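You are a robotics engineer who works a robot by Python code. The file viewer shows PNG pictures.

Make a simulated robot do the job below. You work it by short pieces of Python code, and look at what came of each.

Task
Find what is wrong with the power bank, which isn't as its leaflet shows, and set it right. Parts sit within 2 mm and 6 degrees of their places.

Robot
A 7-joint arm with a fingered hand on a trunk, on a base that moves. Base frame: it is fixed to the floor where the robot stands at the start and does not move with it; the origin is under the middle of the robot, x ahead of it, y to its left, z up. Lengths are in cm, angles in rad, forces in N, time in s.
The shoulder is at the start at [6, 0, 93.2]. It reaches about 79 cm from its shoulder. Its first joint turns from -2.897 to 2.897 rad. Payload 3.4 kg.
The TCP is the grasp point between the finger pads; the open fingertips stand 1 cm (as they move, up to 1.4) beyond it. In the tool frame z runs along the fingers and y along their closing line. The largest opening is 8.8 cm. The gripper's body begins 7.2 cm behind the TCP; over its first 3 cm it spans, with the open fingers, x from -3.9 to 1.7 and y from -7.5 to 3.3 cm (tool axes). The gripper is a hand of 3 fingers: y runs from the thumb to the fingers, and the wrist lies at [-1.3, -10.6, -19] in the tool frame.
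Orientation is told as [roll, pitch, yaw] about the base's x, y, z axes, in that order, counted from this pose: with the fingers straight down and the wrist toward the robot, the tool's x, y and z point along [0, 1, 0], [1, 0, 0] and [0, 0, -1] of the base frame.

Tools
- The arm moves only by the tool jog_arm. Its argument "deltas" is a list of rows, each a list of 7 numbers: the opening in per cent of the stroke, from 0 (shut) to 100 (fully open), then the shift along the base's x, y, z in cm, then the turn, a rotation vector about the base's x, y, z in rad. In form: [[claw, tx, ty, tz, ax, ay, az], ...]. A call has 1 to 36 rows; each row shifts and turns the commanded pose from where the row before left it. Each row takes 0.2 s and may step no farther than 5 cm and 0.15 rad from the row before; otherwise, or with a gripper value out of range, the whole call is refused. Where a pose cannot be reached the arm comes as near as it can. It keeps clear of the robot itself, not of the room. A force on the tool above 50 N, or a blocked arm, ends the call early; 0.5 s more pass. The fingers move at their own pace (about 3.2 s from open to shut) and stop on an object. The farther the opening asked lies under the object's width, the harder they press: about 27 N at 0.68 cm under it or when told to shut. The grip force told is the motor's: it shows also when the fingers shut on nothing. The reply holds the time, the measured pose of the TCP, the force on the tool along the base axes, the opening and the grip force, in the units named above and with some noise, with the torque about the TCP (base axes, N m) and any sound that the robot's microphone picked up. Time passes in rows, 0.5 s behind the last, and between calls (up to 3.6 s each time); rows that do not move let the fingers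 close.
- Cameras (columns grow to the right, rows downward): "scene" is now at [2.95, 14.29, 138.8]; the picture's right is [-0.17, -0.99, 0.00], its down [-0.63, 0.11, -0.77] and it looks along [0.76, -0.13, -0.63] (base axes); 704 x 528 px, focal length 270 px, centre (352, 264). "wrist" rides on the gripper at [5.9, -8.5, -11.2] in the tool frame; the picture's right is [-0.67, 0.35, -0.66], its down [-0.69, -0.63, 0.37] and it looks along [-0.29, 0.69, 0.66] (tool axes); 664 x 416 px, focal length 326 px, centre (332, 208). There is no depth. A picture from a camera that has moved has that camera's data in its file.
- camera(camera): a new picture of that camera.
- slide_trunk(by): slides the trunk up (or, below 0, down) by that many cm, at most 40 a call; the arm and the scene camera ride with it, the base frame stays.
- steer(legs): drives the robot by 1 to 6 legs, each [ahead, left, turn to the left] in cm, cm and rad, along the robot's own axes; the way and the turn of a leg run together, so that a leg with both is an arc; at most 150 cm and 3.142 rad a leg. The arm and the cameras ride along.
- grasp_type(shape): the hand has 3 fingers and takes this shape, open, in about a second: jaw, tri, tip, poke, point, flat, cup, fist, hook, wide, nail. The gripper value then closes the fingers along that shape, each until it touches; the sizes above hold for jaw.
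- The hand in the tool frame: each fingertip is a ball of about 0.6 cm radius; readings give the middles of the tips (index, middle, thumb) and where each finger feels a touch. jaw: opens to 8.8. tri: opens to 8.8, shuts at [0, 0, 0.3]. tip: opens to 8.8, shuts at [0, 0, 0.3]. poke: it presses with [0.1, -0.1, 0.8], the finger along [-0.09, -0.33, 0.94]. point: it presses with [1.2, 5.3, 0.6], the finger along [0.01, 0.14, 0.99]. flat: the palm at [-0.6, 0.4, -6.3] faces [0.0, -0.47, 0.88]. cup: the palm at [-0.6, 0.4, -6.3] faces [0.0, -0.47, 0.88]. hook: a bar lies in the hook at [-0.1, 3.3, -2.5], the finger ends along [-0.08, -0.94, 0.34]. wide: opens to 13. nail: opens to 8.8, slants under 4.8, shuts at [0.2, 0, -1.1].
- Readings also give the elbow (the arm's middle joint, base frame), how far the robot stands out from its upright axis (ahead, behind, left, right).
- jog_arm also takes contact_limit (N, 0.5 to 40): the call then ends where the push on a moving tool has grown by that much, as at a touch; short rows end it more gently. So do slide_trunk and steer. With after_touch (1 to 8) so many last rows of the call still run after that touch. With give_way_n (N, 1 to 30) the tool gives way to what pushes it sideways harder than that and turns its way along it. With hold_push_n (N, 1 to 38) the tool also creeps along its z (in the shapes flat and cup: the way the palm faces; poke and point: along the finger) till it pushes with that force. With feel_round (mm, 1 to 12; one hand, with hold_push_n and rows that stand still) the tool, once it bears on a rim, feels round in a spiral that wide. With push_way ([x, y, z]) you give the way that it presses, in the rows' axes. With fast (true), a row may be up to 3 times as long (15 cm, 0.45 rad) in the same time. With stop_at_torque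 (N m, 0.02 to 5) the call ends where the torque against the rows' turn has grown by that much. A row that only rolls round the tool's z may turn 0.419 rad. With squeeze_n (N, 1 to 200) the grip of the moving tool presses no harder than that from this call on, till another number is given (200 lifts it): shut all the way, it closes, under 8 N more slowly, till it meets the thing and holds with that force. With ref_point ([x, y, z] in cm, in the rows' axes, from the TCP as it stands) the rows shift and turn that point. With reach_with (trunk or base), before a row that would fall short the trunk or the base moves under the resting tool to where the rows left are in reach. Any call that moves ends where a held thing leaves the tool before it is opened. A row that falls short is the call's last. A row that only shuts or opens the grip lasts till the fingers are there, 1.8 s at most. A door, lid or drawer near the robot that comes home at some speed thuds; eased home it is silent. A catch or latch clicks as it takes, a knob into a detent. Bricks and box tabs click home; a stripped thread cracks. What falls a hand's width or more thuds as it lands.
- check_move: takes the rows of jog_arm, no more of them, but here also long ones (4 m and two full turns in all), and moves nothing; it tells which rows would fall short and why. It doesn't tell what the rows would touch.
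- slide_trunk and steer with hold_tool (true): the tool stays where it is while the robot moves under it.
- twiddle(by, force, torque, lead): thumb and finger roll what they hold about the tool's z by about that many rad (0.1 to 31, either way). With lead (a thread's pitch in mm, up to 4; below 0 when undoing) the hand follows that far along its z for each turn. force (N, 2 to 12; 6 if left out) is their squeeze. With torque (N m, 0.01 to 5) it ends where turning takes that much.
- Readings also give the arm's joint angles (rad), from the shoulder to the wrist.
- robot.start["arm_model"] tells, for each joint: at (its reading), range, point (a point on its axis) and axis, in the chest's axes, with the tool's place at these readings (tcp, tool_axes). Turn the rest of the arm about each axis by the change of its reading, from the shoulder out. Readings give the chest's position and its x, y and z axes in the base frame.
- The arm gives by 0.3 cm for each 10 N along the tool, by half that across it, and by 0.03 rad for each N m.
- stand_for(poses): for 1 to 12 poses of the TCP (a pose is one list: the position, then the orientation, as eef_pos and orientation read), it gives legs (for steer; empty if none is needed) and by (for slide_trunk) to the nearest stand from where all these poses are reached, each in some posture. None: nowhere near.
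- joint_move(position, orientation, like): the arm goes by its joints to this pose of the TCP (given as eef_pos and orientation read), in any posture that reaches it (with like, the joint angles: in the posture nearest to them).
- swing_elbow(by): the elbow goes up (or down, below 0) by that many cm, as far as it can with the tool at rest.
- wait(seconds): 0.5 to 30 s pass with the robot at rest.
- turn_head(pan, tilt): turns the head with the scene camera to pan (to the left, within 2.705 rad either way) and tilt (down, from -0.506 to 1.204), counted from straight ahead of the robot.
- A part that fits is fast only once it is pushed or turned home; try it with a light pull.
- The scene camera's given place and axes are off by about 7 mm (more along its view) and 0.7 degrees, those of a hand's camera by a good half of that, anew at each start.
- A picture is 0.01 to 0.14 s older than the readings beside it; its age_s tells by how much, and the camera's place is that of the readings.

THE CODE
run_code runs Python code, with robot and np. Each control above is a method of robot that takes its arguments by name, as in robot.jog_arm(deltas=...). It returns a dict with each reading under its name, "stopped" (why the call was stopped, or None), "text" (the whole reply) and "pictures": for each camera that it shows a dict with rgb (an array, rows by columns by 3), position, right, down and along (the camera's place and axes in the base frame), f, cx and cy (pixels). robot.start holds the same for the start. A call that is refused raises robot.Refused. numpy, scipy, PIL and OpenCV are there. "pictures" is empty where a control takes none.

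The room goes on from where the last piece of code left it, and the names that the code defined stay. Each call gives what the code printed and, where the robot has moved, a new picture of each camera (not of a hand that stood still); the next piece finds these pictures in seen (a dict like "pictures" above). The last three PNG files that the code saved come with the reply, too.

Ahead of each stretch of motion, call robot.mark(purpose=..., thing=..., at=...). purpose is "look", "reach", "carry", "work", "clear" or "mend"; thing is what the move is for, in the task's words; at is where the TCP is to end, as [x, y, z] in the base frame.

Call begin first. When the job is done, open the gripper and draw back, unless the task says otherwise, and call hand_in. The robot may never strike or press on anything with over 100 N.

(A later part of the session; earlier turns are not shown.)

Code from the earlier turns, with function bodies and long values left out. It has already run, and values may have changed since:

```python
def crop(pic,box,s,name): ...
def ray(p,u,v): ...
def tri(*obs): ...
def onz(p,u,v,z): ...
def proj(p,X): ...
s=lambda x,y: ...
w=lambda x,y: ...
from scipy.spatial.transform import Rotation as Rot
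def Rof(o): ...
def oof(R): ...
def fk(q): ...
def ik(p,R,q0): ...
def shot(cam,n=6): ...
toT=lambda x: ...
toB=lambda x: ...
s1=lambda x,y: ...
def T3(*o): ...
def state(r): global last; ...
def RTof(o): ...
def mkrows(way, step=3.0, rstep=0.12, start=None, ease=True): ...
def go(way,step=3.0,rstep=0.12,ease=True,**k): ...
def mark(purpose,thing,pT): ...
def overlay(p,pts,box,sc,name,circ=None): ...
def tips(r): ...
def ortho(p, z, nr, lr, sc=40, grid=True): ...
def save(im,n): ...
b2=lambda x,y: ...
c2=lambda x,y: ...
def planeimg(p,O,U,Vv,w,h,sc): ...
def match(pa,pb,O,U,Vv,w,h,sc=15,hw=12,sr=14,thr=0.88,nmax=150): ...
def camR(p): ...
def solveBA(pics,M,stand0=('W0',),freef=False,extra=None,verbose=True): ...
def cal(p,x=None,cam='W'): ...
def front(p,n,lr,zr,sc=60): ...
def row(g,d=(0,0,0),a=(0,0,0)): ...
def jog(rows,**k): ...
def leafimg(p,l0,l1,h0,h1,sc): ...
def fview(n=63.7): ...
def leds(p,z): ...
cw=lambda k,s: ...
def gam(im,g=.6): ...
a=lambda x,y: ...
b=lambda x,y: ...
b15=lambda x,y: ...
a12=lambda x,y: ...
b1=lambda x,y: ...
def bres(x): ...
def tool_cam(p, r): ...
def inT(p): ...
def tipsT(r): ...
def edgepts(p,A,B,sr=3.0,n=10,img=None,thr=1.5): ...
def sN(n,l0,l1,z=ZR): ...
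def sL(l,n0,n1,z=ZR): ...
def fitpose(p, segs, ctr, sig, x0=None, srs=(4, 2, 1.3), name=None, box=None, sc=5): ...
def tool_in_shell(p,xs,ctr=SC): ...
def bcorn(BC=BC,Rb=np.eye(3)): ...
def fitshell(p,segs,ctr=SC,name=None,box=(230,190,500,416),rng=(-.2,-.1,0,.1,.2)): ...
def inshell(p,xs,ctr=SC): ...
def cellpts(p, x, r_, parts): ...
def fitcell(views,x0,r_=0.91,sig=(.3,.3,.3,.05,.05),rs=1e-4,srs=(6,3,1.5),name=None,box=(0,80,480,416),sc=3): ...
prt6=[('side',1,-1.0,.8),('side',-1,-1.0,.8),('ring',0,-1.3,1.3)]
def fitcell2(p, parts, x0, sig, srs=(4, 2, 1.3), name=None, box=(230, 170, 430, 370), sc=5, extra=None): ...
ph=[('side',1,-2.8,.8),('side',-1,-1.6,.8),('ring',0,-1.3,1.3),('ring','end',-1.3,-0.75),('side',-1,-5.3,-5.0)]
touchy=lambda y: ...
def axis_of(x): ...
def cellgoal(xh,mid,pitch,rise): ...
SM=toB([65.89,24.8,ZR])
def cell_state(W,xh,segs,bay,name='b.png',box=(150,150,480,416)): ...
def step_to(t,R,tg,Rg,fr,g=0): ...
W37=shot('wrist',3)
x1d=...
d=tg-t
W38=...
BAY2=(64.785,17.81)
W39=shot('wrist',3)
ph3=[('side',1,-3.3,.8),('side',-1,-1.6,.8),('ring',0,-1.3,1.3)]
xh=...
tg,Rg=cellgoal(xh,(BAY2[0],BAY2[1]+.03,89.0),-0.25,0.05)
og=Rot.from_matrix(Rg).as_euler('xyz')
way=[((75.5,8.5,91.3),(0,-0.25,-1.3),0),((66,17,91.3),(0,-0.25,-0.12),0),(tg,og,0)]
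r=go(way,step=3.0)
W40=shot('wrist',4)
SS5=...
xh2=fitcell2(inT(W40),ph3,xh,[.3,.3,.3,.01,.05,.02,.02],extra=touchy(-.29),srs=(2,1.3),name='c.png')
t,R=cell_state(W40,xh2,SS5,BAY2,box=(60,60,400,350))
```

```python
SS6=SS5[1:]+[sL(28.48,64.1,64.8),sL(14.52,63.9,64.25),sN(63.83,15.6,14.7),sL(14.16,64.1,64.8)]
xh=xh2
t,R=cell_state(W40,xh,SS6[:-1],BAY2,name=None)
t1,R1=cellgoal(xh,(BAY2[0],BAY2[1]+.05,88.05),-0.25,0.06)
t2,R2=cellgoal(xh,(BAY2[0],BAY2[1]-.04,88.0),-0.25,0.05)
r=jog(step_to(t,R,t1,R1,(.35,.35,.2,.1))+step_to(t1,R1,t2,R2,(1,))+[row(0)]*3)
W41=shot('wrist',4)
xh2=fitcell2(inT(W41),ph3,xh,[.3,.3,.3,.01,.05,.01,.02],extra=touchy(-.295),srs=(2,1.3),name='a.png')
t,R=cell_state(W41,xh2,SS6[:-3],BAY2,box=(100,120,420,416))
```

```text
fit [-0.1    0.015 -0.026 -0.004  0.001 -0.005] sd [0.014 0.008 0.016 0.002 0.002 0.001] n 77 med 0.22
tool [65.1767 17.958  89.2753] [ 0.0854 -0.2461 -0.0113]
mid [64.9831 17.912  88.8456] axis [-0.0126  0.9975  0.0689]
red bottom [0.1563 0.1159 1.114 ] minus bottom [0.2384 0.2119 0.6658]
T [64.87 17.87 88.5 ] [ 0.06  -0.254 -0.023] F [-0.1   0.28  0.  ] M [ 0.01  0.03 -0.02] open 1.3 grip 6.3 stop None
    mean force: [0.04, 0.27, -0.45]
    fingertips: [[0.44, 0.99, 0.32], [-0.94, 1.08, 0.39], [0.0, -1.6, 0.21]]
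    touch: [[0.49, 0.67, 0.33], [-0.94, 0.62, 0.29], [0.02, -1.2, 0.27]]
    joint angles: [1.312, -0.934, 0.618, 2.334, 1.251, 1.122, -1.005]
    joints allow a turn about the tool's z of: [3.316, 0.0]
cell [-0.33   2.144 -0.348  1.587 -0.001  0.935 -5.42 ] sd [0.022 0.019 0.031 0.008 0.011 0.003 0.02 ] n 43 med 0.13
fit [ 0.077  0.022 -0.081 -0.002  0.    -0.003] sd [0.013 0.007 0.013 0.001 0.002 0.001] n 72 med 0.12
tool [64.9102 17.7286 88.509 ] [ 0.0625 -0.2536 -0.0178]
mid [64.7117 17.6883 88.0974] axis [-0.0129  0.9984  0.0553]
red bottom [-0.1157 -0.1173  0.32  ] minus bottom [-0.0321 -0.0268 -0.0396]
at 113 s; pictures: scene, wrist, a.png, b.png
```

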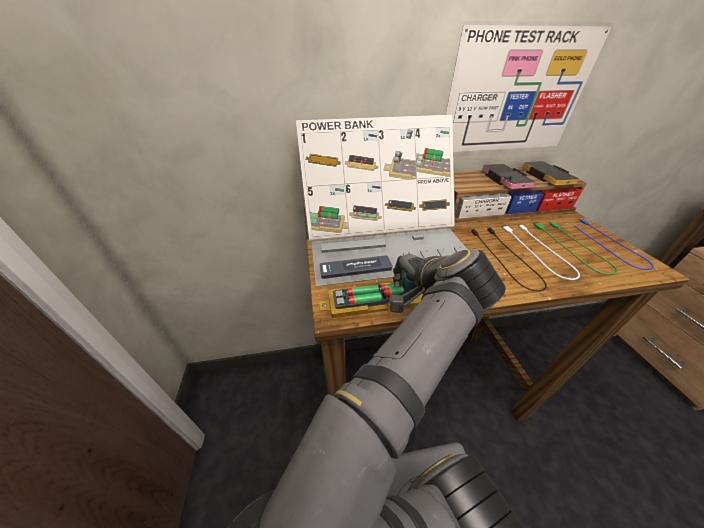

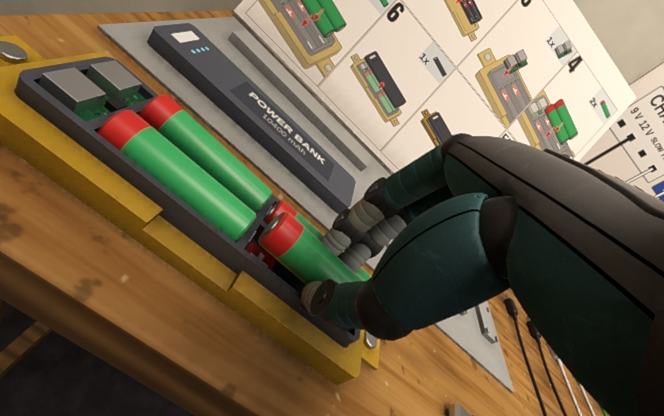

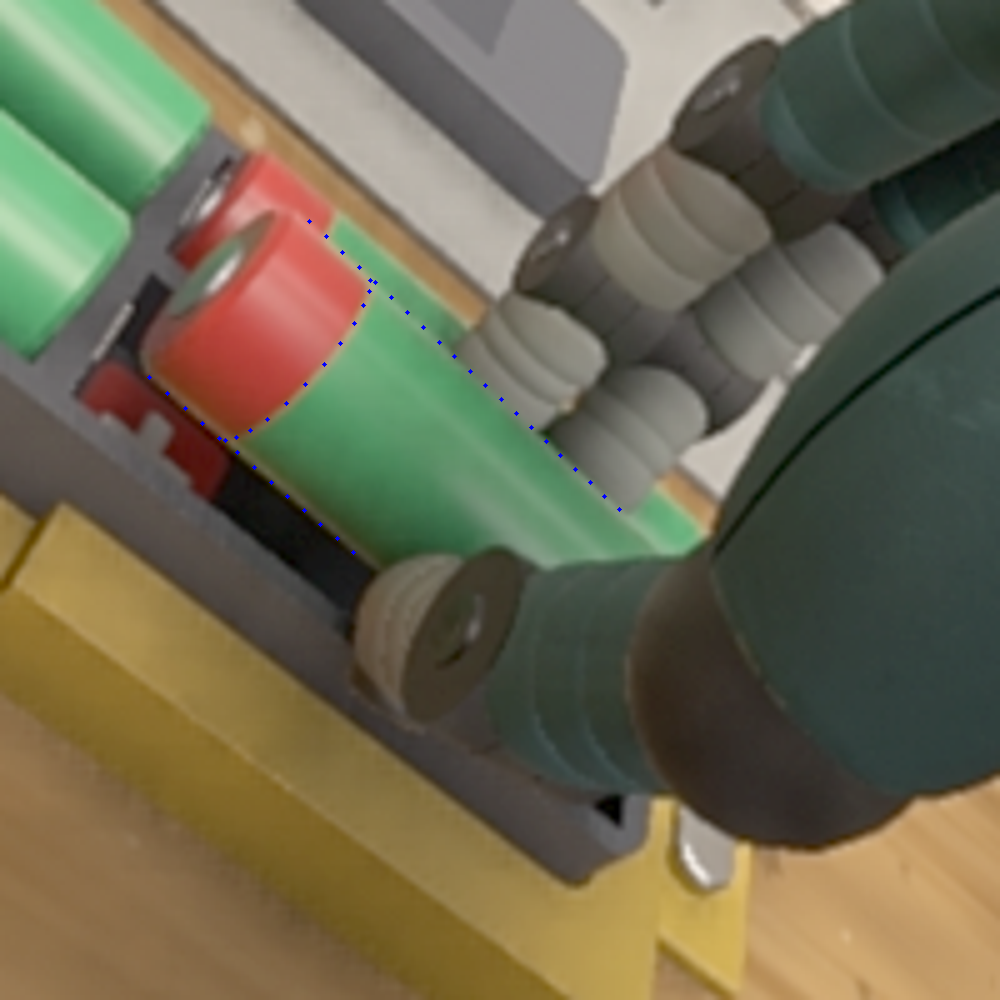

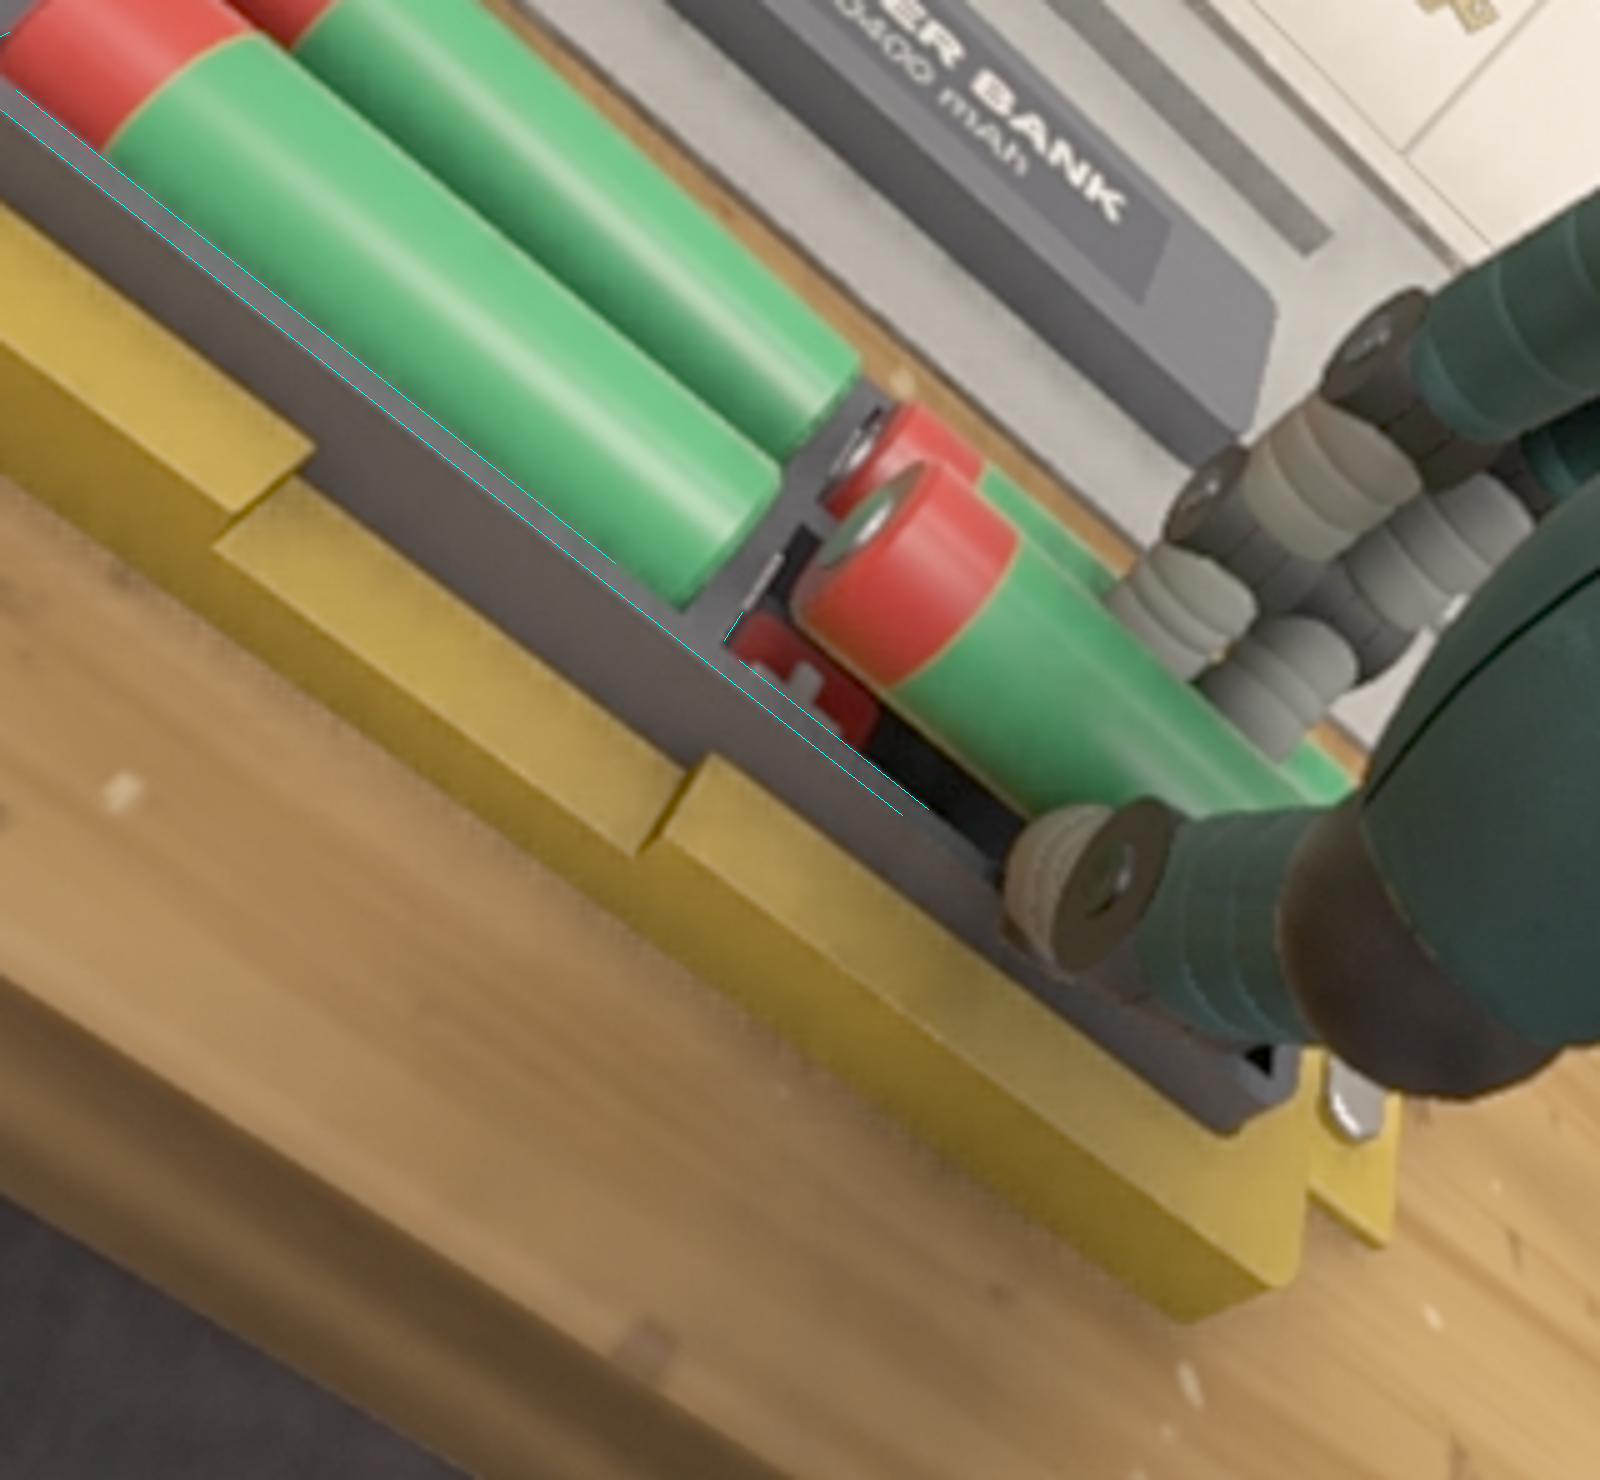

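```python
r=jog([row(0,(0.06,0.09,-0.03)),row(0,(0,0.01,-0.11),(-0.01,0,-0.003)),row(0,(0,0.01,-0.11),(-0.02,0,-0.003))]+[row(0)]*3)
W42=shot('wrist',4)
xh2=fitcell2(inT(W42),ph3,xh2,[.3,.3,.3,.01,.05,.01,.02],extra=touchy(-.295),srs=(2,1.3))
t,R=cell_state(W42,xh2,SS6[:-3],BAY2,box=(100,120,420,416))
```

```text
T [64.86 17.9  88.14] [ 0.033 -0.253 -0.022] F [ 0.59 -0.75 -0.5 ] M [-0.   -0.02  0.  ] open 1.3 grip 5.7 stop None
    mean force: [0.12, 0.12, -0.49]
    fingertips: [[0.44, 0.99, 0.32], [-0.94, 1.08, 0.39], [0.0, -1.6, 0.21]]
    touch: [[0.46, 0.65, 0.29], [-0.92, 0.65, 0.31], [-0.03, -1.12, 0.33]]
    joint angles: [1.307, -0.955, 0.63, 2.34, 1.246, 1.103, -1.002]
    joints allow a turn about the tool's z of: [3.316, 0.0]
cell [-0.324  2.121 -0.38   1.585 -0.018  0.925 -5.42 ] sd [0.022 0.02  0.032 0.008 0.012 0.004 0.02 ] n 44 med 0.23
fit [ 0.023  0.083 -0.102 -0.004  0.001 -0.002] sd [0.013 0.006 0.012 0.001 0.002 0.001] n 76 med 0.12
tool [64.9291 17.815  88.2252] [ 0.0352 -0.253  -0.0204]
mid [64.7316 17.7424 87.8195] axis [0.0019 0.9999 0.0131]
red bottom [-0.0472 -0.0961 -0.0978] minus bottom [-0.0597 -0.0155 -0.1829]
at 114 s; pictures: scene, wrist, b.png
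```

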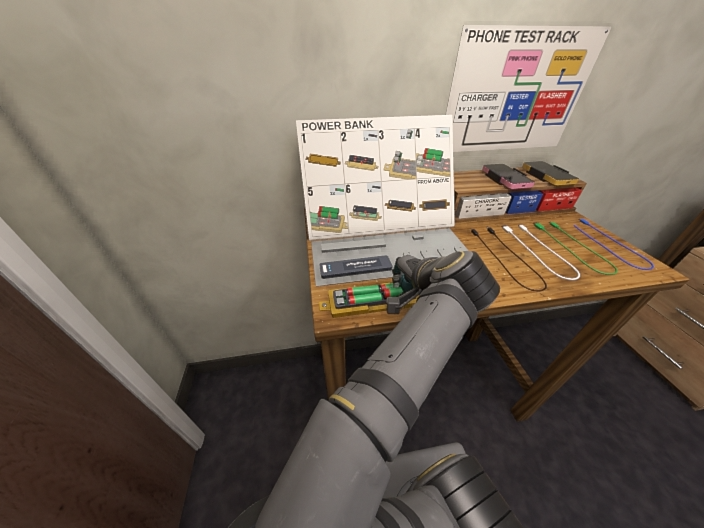

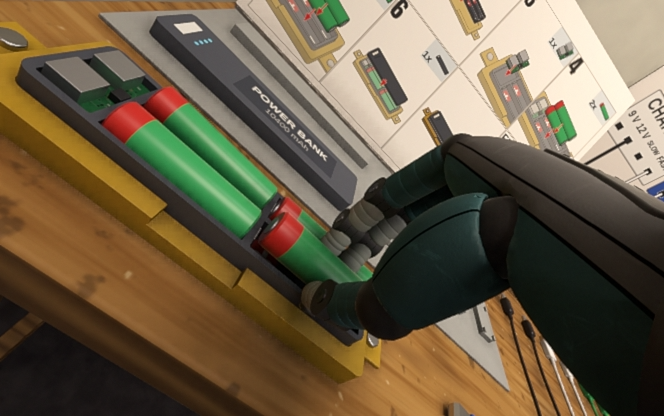

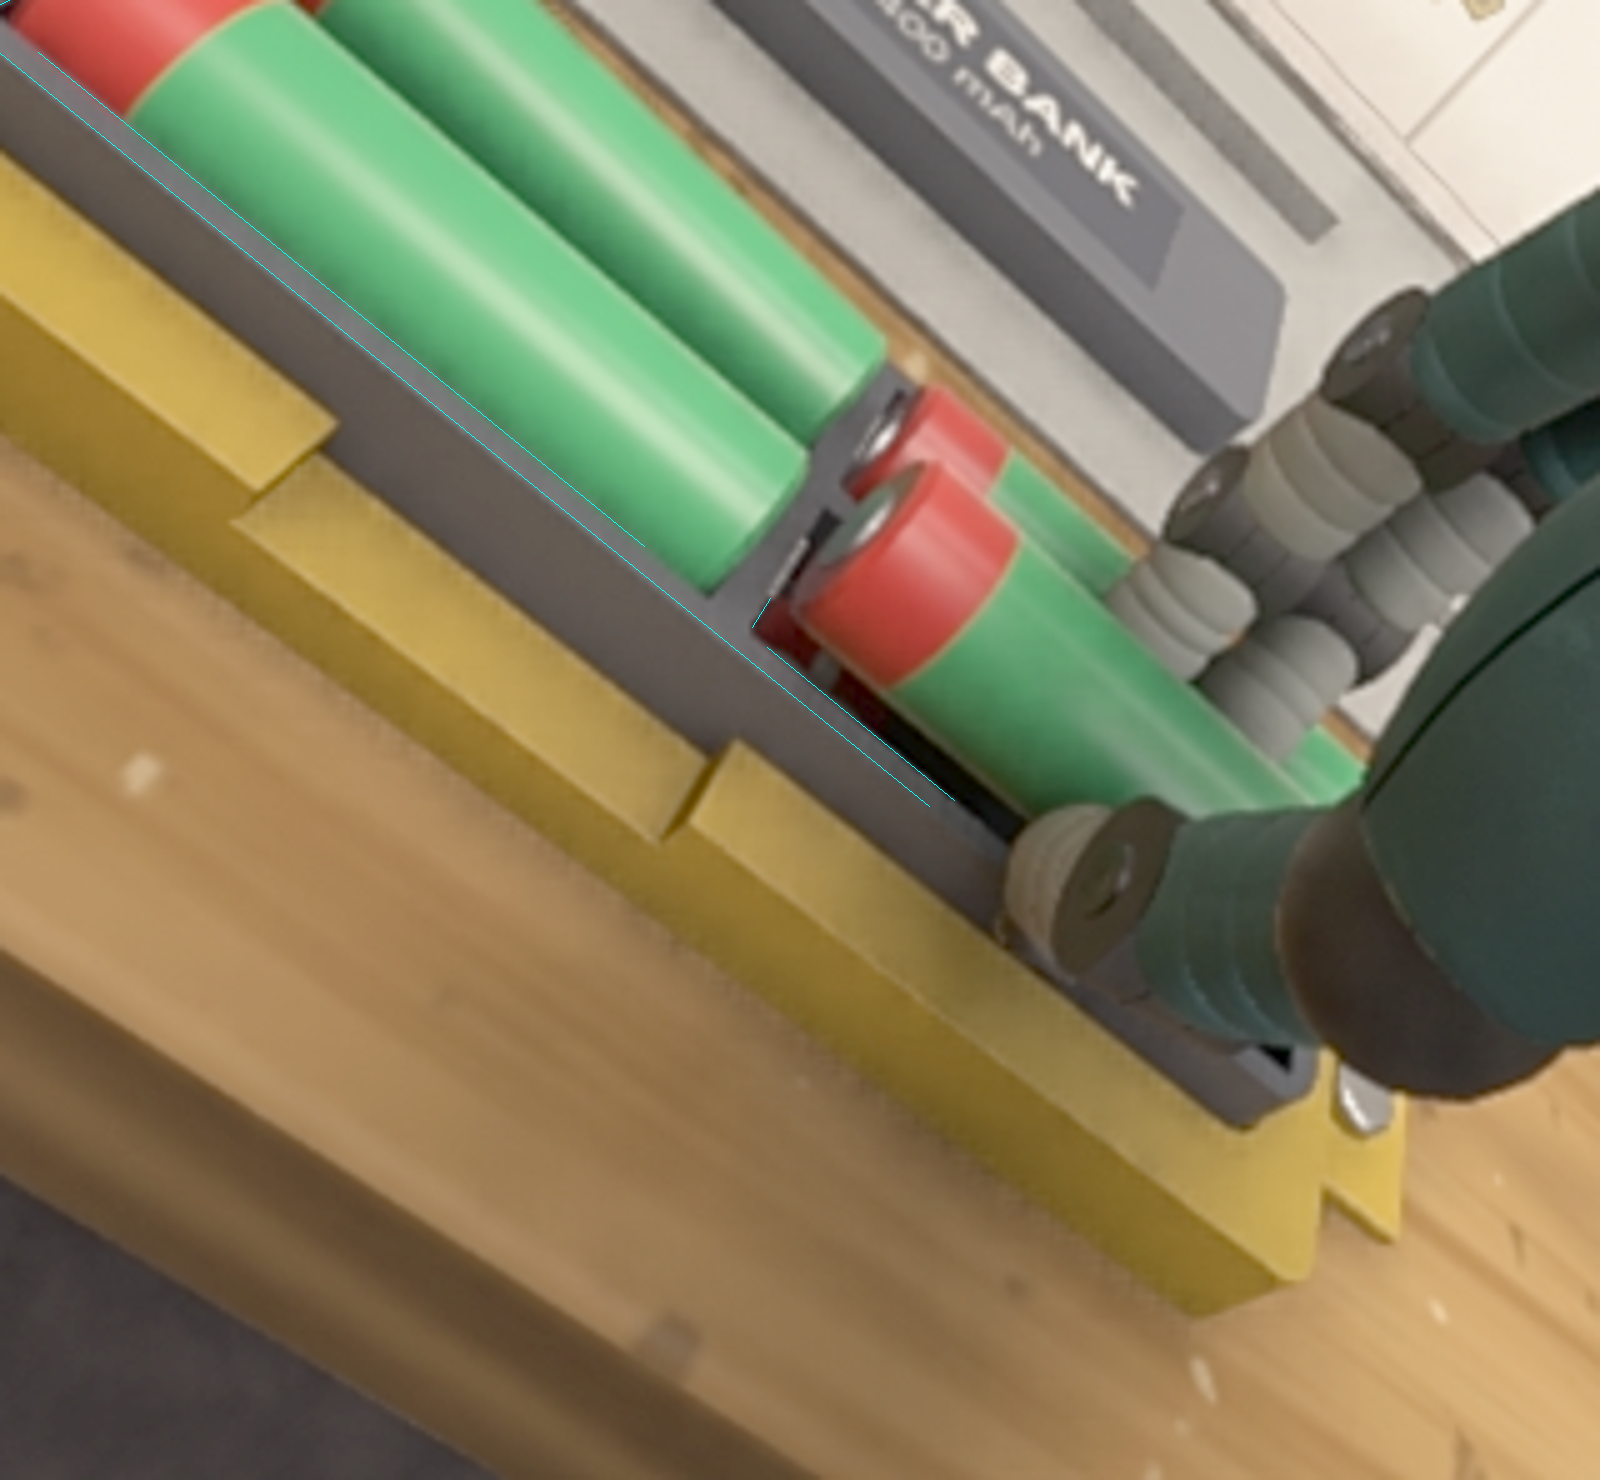

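```python
r=jog([row(0,(0.03,0.02,-0.1)),row(0)])
mark('clear','cell',(64.95,17.85,88.15))
r=jog([row(27),row(27),row(27)])
W43=shot('wrist',4)
p=cal(W43);xs=fitshell(p,SS6[:-3],SM,name='b.png',box=(100,120,420,416));ps=inshell(p,xs,SM);t,R=tool_in_shell(p,xs,SM);print(t)
x=fitcell2(ps,[('side',1,-3.3,.8),('ring',0,-1.0,1.3)],[64.79,20.02,87.5,np.pi/2,0.0,.92,-5.42],[.02,.3,.5,.005,.1,.003,.02],srs=(8,4,2,1.3),name='a.png')
```

```text
T [64.89 17.95 88.13] [ 0.034 -0.254 -0.023] F [ 0.07 -0.5   0.4 ] M [ 0.04  0.01 -0.01] open 1.3 grip 5.8 stop None
    fingertips: [[0.44, 0.99, 0.32], [-0.94, 1.08, 0.39], [0.0, -1.6, 0.21]]
    touch: [[0.54, 0.55, 0.36], [-0.9, 0.68, 0.44], [-0.01, -1.12, 0.38]]
    joint angles: [1.307, -0.955, 0.632, 2.34, 1.248, 1.103, -1.0]
    joints allow a turn about the tool's z of: [3.316, 0.0]
T [64.81 17.85 88.25] [ 0.033 -0.256 -0.021] F [-3.85 -0.53  2.7 ] M [ 0.01 -0.06  0.03] open 2.18 grip 0.0 stop None
    mean force: [-1.9, 1.09, 1.38]
    fingertips: [[0.47, 1.45, 0.31], [-0.93, 1.74, 0.32], [-0.01, -1.89, 0.33]]
    touch: [[0.71, 1.47, 0.98], [-0.96, 1.47, 1.01], -]
    joint angles: [1.306, -0.955, 0.628, 2.342, 1.248, 1.103, -1.002]
    joints allow a turn about the tool's z of: [3.316, 0.0]
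fit [ 0.043  0.113 -0.036 -0.003  0.    -0.001] sd [0.012 0.006 0.012 0.001 0.002 0.001] n 75 med 0.12
[64.8144 17.873  88.2251]
cell [64.792 20.023 87.624  1.572 -0.004  0.92  -5.42 ] sd [0.02  0.01  0.017 0.005 0.005 0.003 0.02 ] n 32 med 0.17
at 117 s; pictures: scene, wrist, b.png, a.png
```

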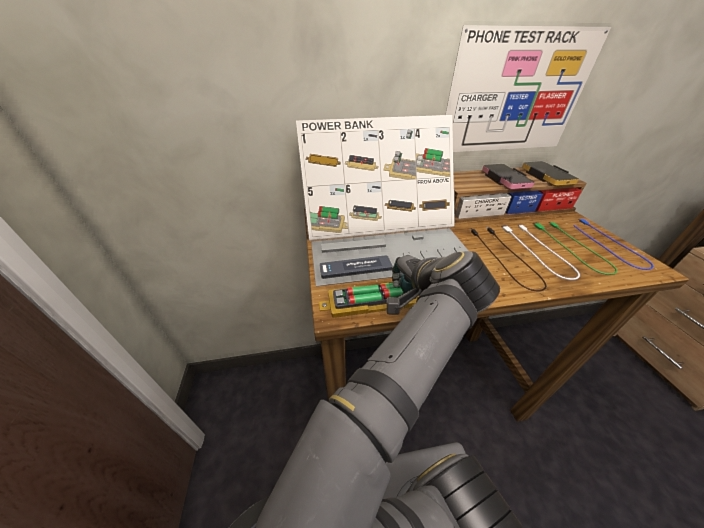

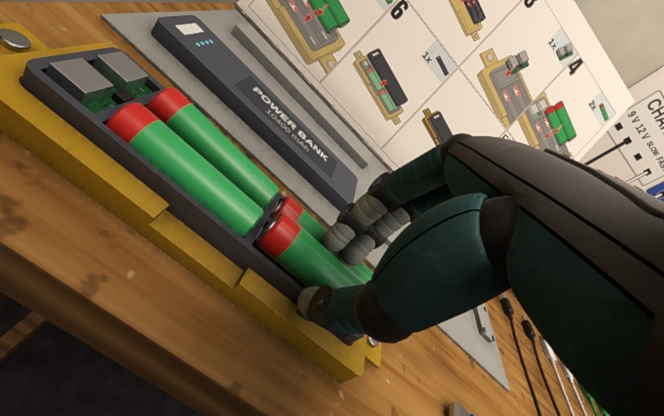

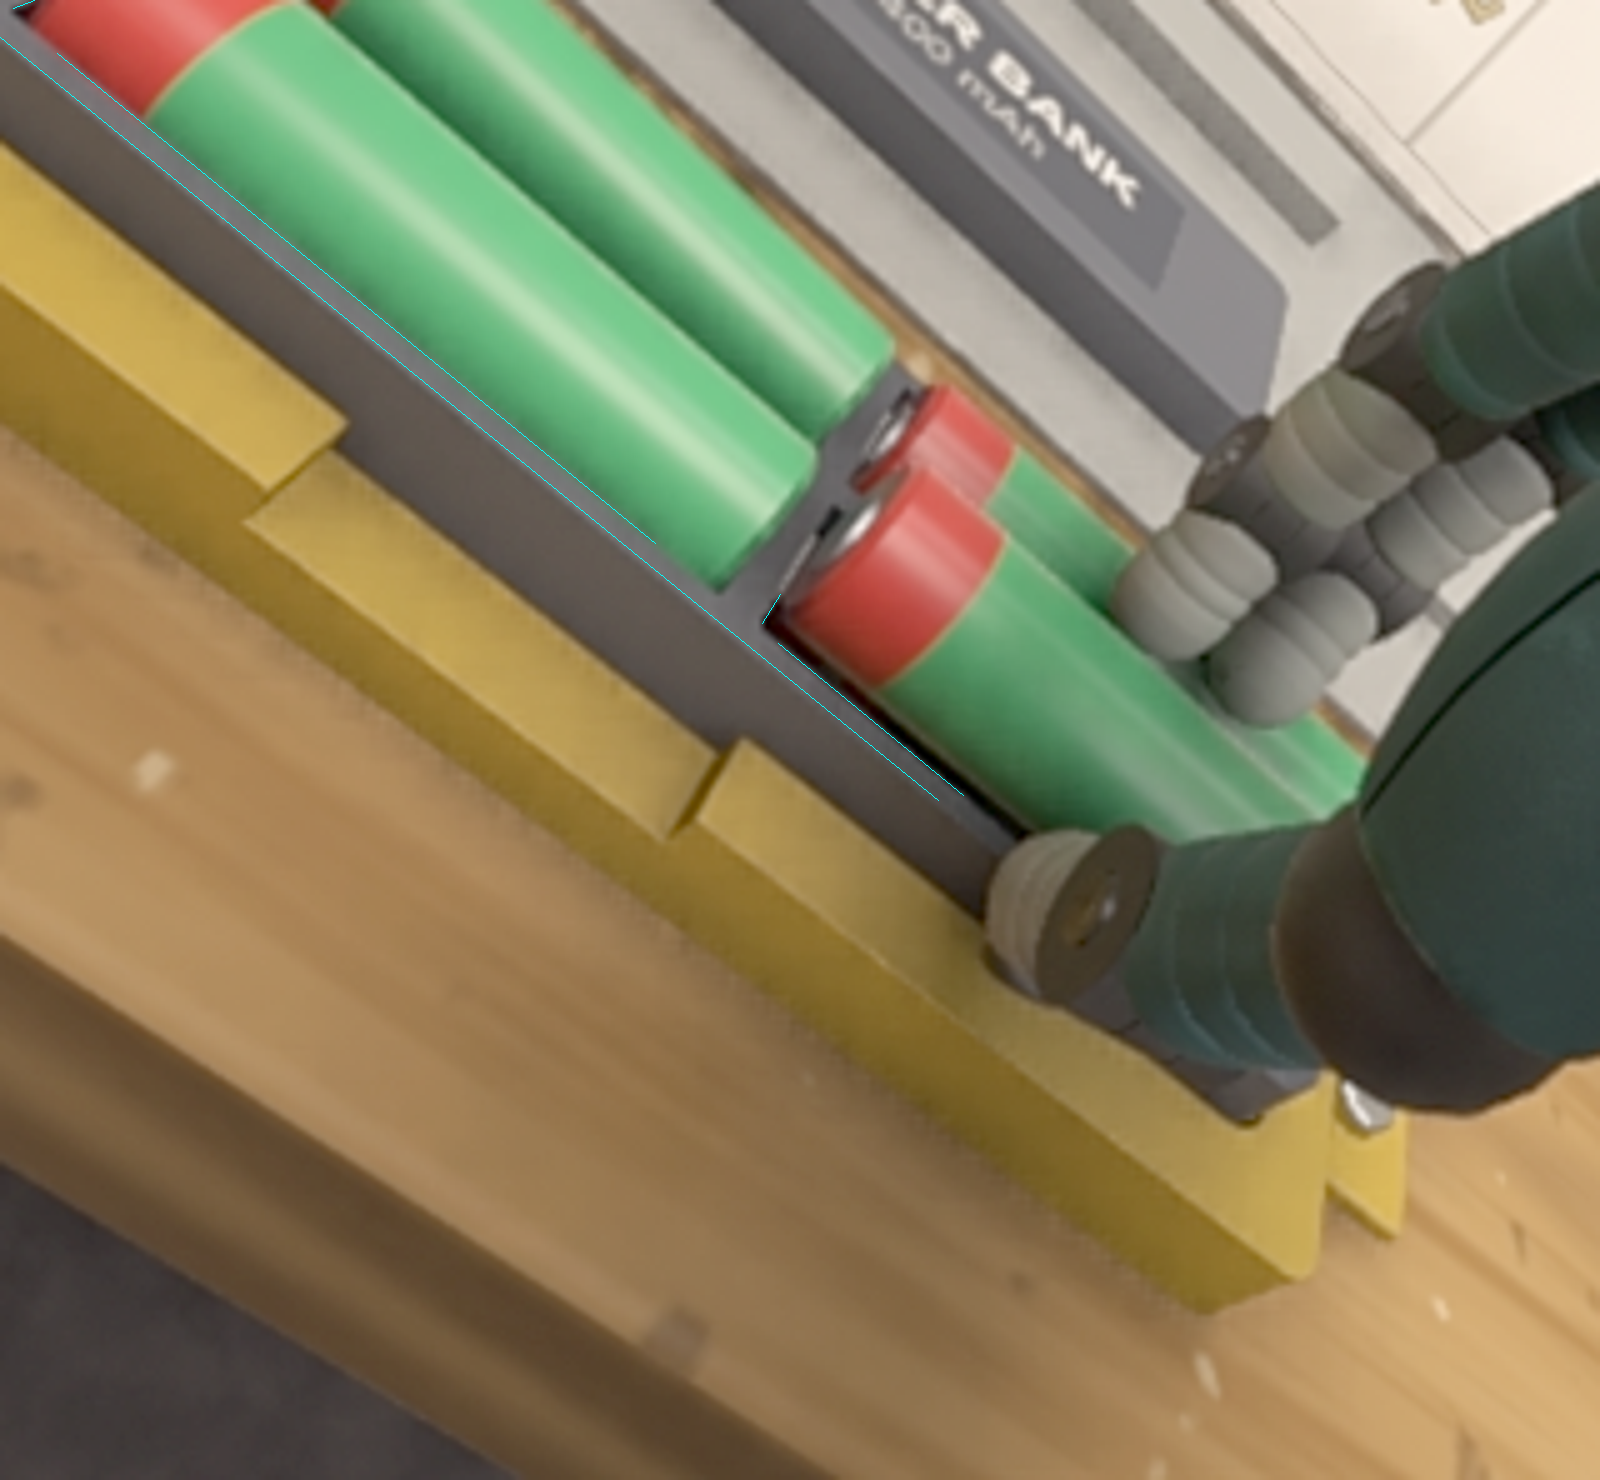

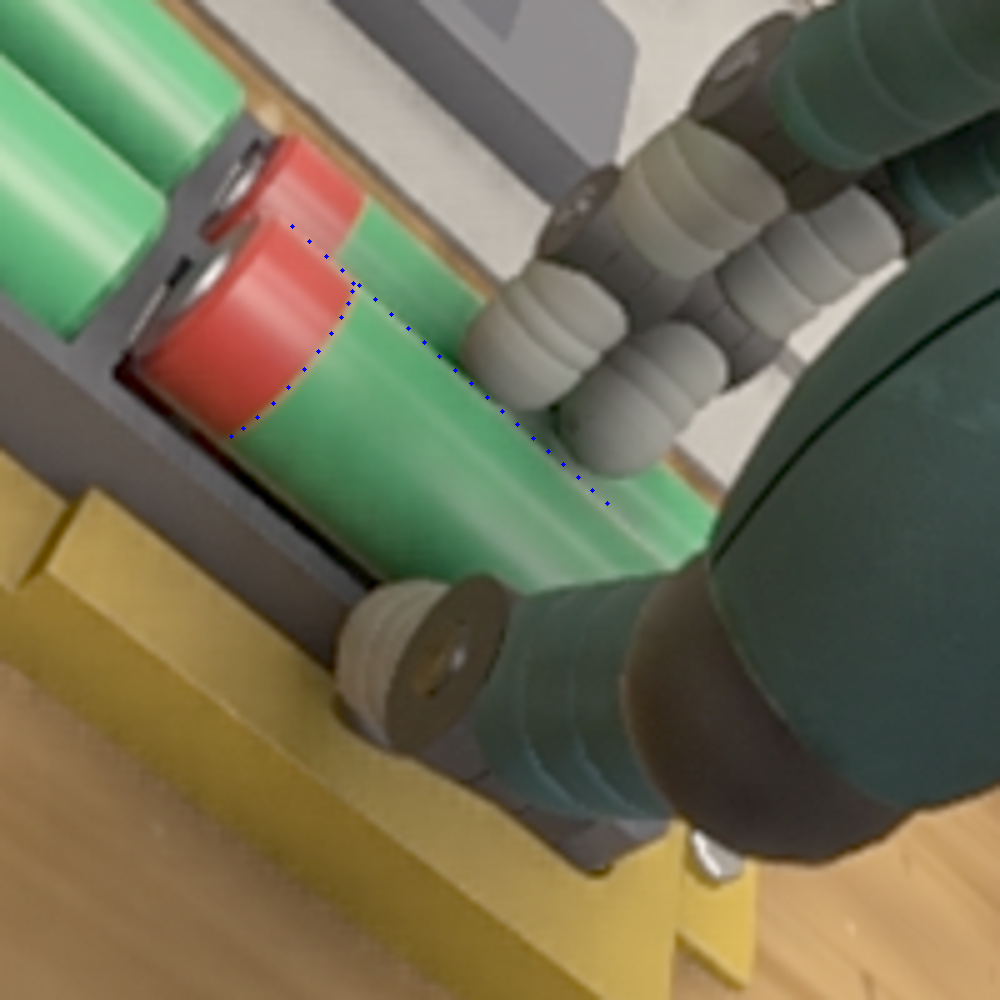

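```python
mark('work','cell',(64.9,17.95,88.7))
t0=t+[0.1,-0.03,-0.07];t1=np.array([64.88,17.97,89.9]);R1=np.eye(3);tm=t0+[0,0,1.0]
r=jog(step_to(t0,R,tm,R,(.4,.6),27)+step_to(tm,R,t1,R1,(.35,),20)+step_to(tm,R,t1,R1,(.3,.25,.1),0)+[row(0)],squeeze_n=12)
r=jog([row(0,(0,0,-0.3))]+[row(0,(0,0,-0.15))]*10,contact_limit=12)
W44=shot('wrist',4)
SS7=[sL(28.48,64.1,65.3),sN(63.92,30.3,28.7),sN(63.83,27.7,22.2),sN(63.83,20.8,15.2),sL(30.965,64.3,67.6),sN(68.19,30.3,28.4),sL(28.12,63.9,64.25)]
p=cal(W44);xs=fitshell(p,SS7,SM,name='a.png',box=(60,80,400,380));ps=inshell(p,xs,SM);t,R=tool_in_shell(p,xs,SM);print(t)
save(gam(ortho(ps,87.06,(62,70),(13,32),70)),'b.png')
```

```text
T [64.93 18.01 89.9 ] [-0.007  0.001 -0.   ] F [ 0.34  0.23 -0.4 ] M [ 0.03 -0.02  0.03] open 0.0 grip 6.1 stop None
    fingertips: [[0.48, 0.24, 0.31], [-0.79, 0.08, 0.3], [0.02, -0.51, 0.2]]
    joint angles: [1.447, -0.84, 0.74, 2.054, 0.995, 1.292, -0.824]
    joints allow a turn about the tool's z of: [2.269, -2.269]
T [64.78 17.96 88.65] [-0.007  0.001 -0.   ] F [-1.21  0.41  1.6 ] M [-0.03 -0.   -0.02] open 0.0 grip 7.7 stop stopped in row 11: the force on the tool changed by as much as was asked; the commanded pose now lies on the row's line, as far along as the tool got
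    fingertips: [[0.48, 0.24, 0.31], [-0.88, -0.03, 0.22], [-0.08, -0.38, 0.16]]
    joint angles: [1.428, -0.843, 0.75, 2.096, 1.002, 1.255, -0.836]
    joints allow a turn about the tool's z of: [2.269, -2.269]
    heard: snap
    stopped in row 11: the force on the tool changed by as much as was asked; the commanded pose now lies on the row's line, as far along as the tool got
fit [ 0.127  0.016 -0.133 -0.001  0.001 -0.001] sd [0.016 0.011 0.023 0.002 0.002 0.001] n 74 med 0.09
[64.8133 17.9115 88.6994]
at 122 s; pictures: scene, wrist, a.png, b.png
```

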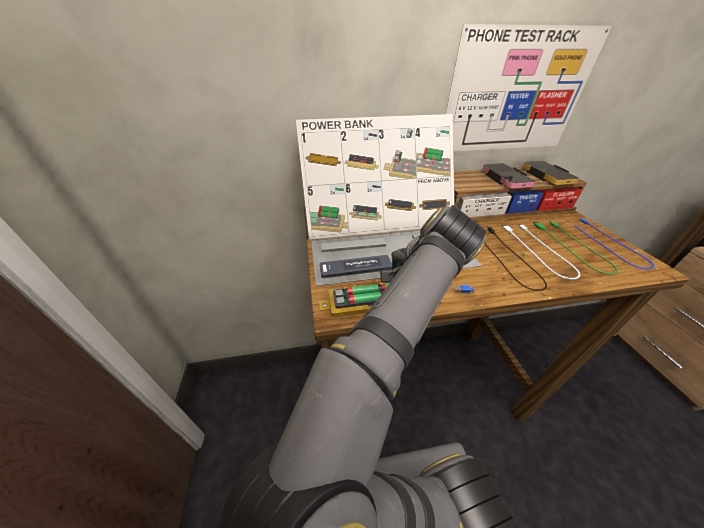

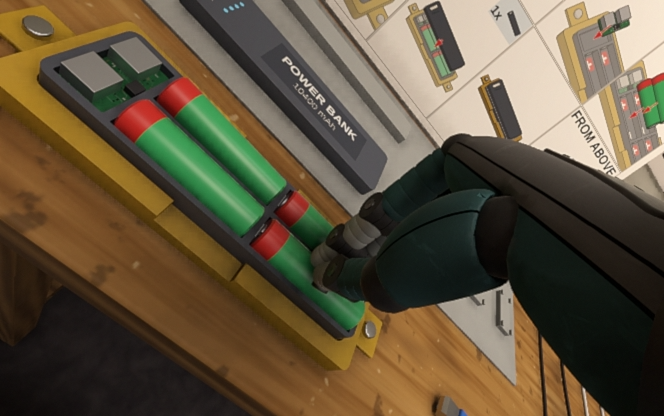

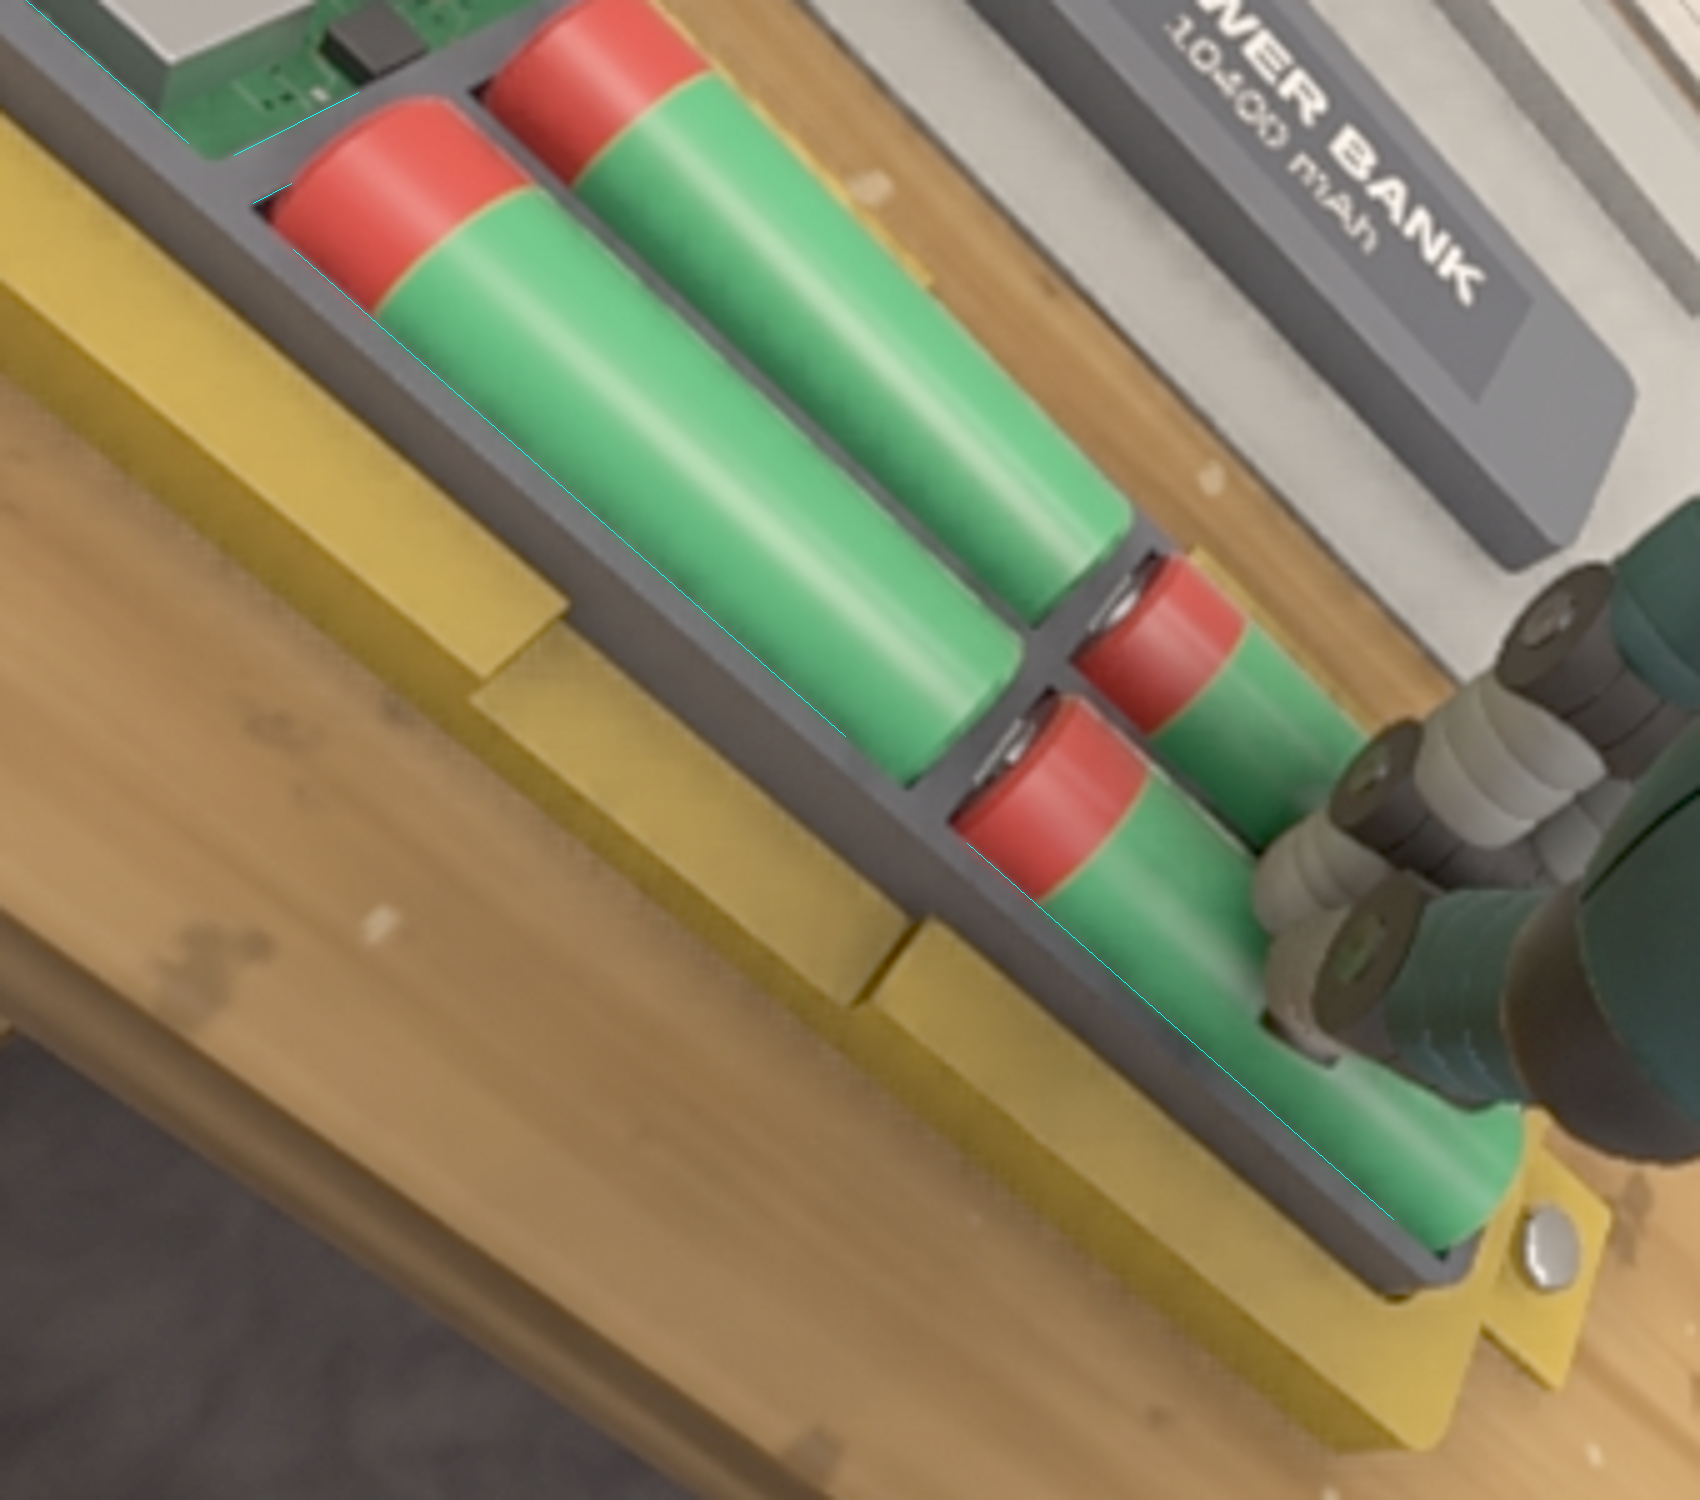

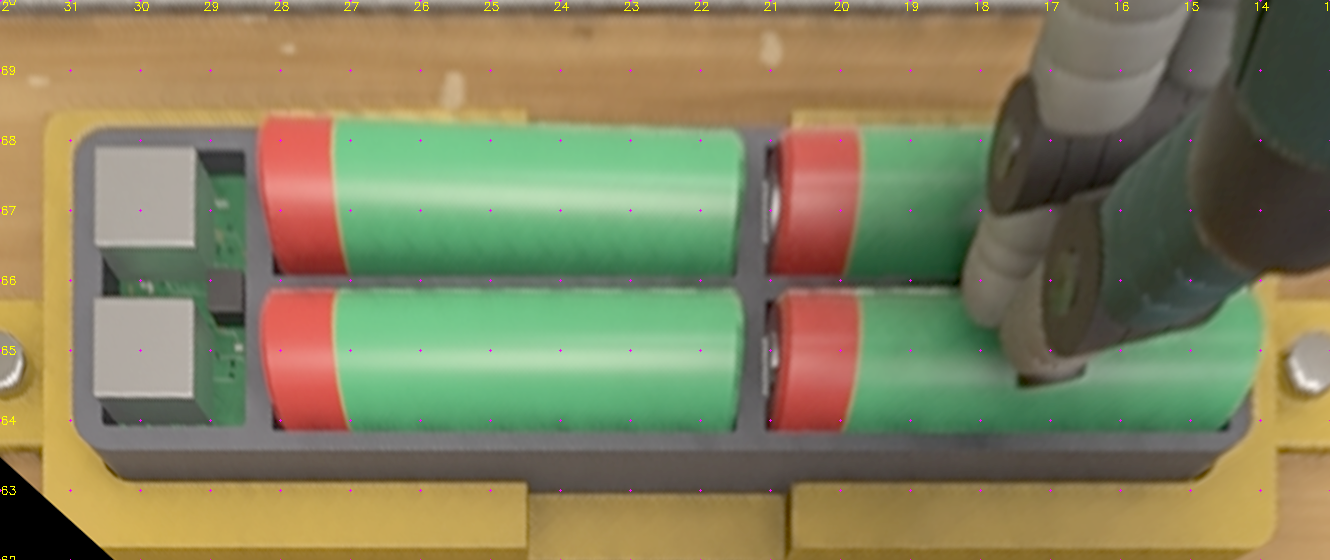

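```python
mark('work','cell',(67.1,27.0,88.7))
d=np.array([67.08,27.0,89.3])-t
r=jog([row(0,(0,0,0.7)),row(0,(d[0]*.12,d[1]*.12,0.6)),row(0,(d[0]*.26,d[1]*.26,0.1)),row(0,(d[0]*.3,d[1]*.3,0)),row(0,(d[0]*.22,d[1]*.22,-0.2)),row(0,(d[0]*.1,d[1]*.1,d[2]-1.2))])
r=jog([row(0,(0,0,-0.15))]*8,contact_limit=12)
W45=shot('wrist',4)
SS8=[sL(28.48,64.1,65.3),sN(63.92,30.3,28.7),sN(63.83,27.7,22.2),sN(63.59,30,21),sL(30.545,64.0,64.3),sN(68.19,30.3,28.4),sL(28.12,63.9,64.25),sN(63.83,20.8,19)]
p=cal(W45);xs=fitshell(p,SS8,SM,name='a.png',box=(180,160,500,416));ps=inshell(p,xs,SM);t,R=tool_in_shell(p,xs,SM);print(t)
save(gam(ortho(ps,87.06,(62,70),(13,32),70)),'b.png')
```

```text
T [67.17 27.22 89.14] [-0.009  0.001 -0.   ] F [1.41 0.51 0.  ] M [ 0.02  0.01 -0.02] open 0.0 grip 2.9 stop None
    fingertips: [[0.57, 0.22, 0.37], [-1.06, 0.1, 0.3], [-0.08, -0.46, 0.1]]
    joint angles: [1.377, -0.977, 0.876, 1.986, 1.056, 1.279, -0.571]
    joints allow a turn about the tool's z of: [1.92, -2.443]
T [67.22 26.99 88.6 ] [-0.011 -0.007 -0.001] F [-1.27  1.46  3.1 ] M [-0.01 -0.    0.01] open 0.0 grip 11.9 stop stopped in row 8: the force on the tool changed by as much as was asked; the commanded pose now lies on the row's line, as far along as the tool got
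    fingertips: [[0.57, 0.05, 0.29], [-0.92, 0.02, 0.34], [-0.1, -0.24, 0.09]]
    joint angles: [1.365, -0.977, 0.881, 2.007, 1.059, 1.257, -0.578]
    joints allow a turn about the tool's z of: [1.92, -2.443]
    stopped in row 8: the force on the tool changed by as much as was asked; the commanded pose now lies on the row's line, as far along as the tool got
fit [ 0.01   0.112 -0.054  0.     0.    -0.   ] sd [0.011 0.009 0.022 0.002 0.002 0.001] n 57 med 0.2
[67.2413 27.0212 88.7091]
at 126 s; pictures: scene, wrist, a.png, b.png
```

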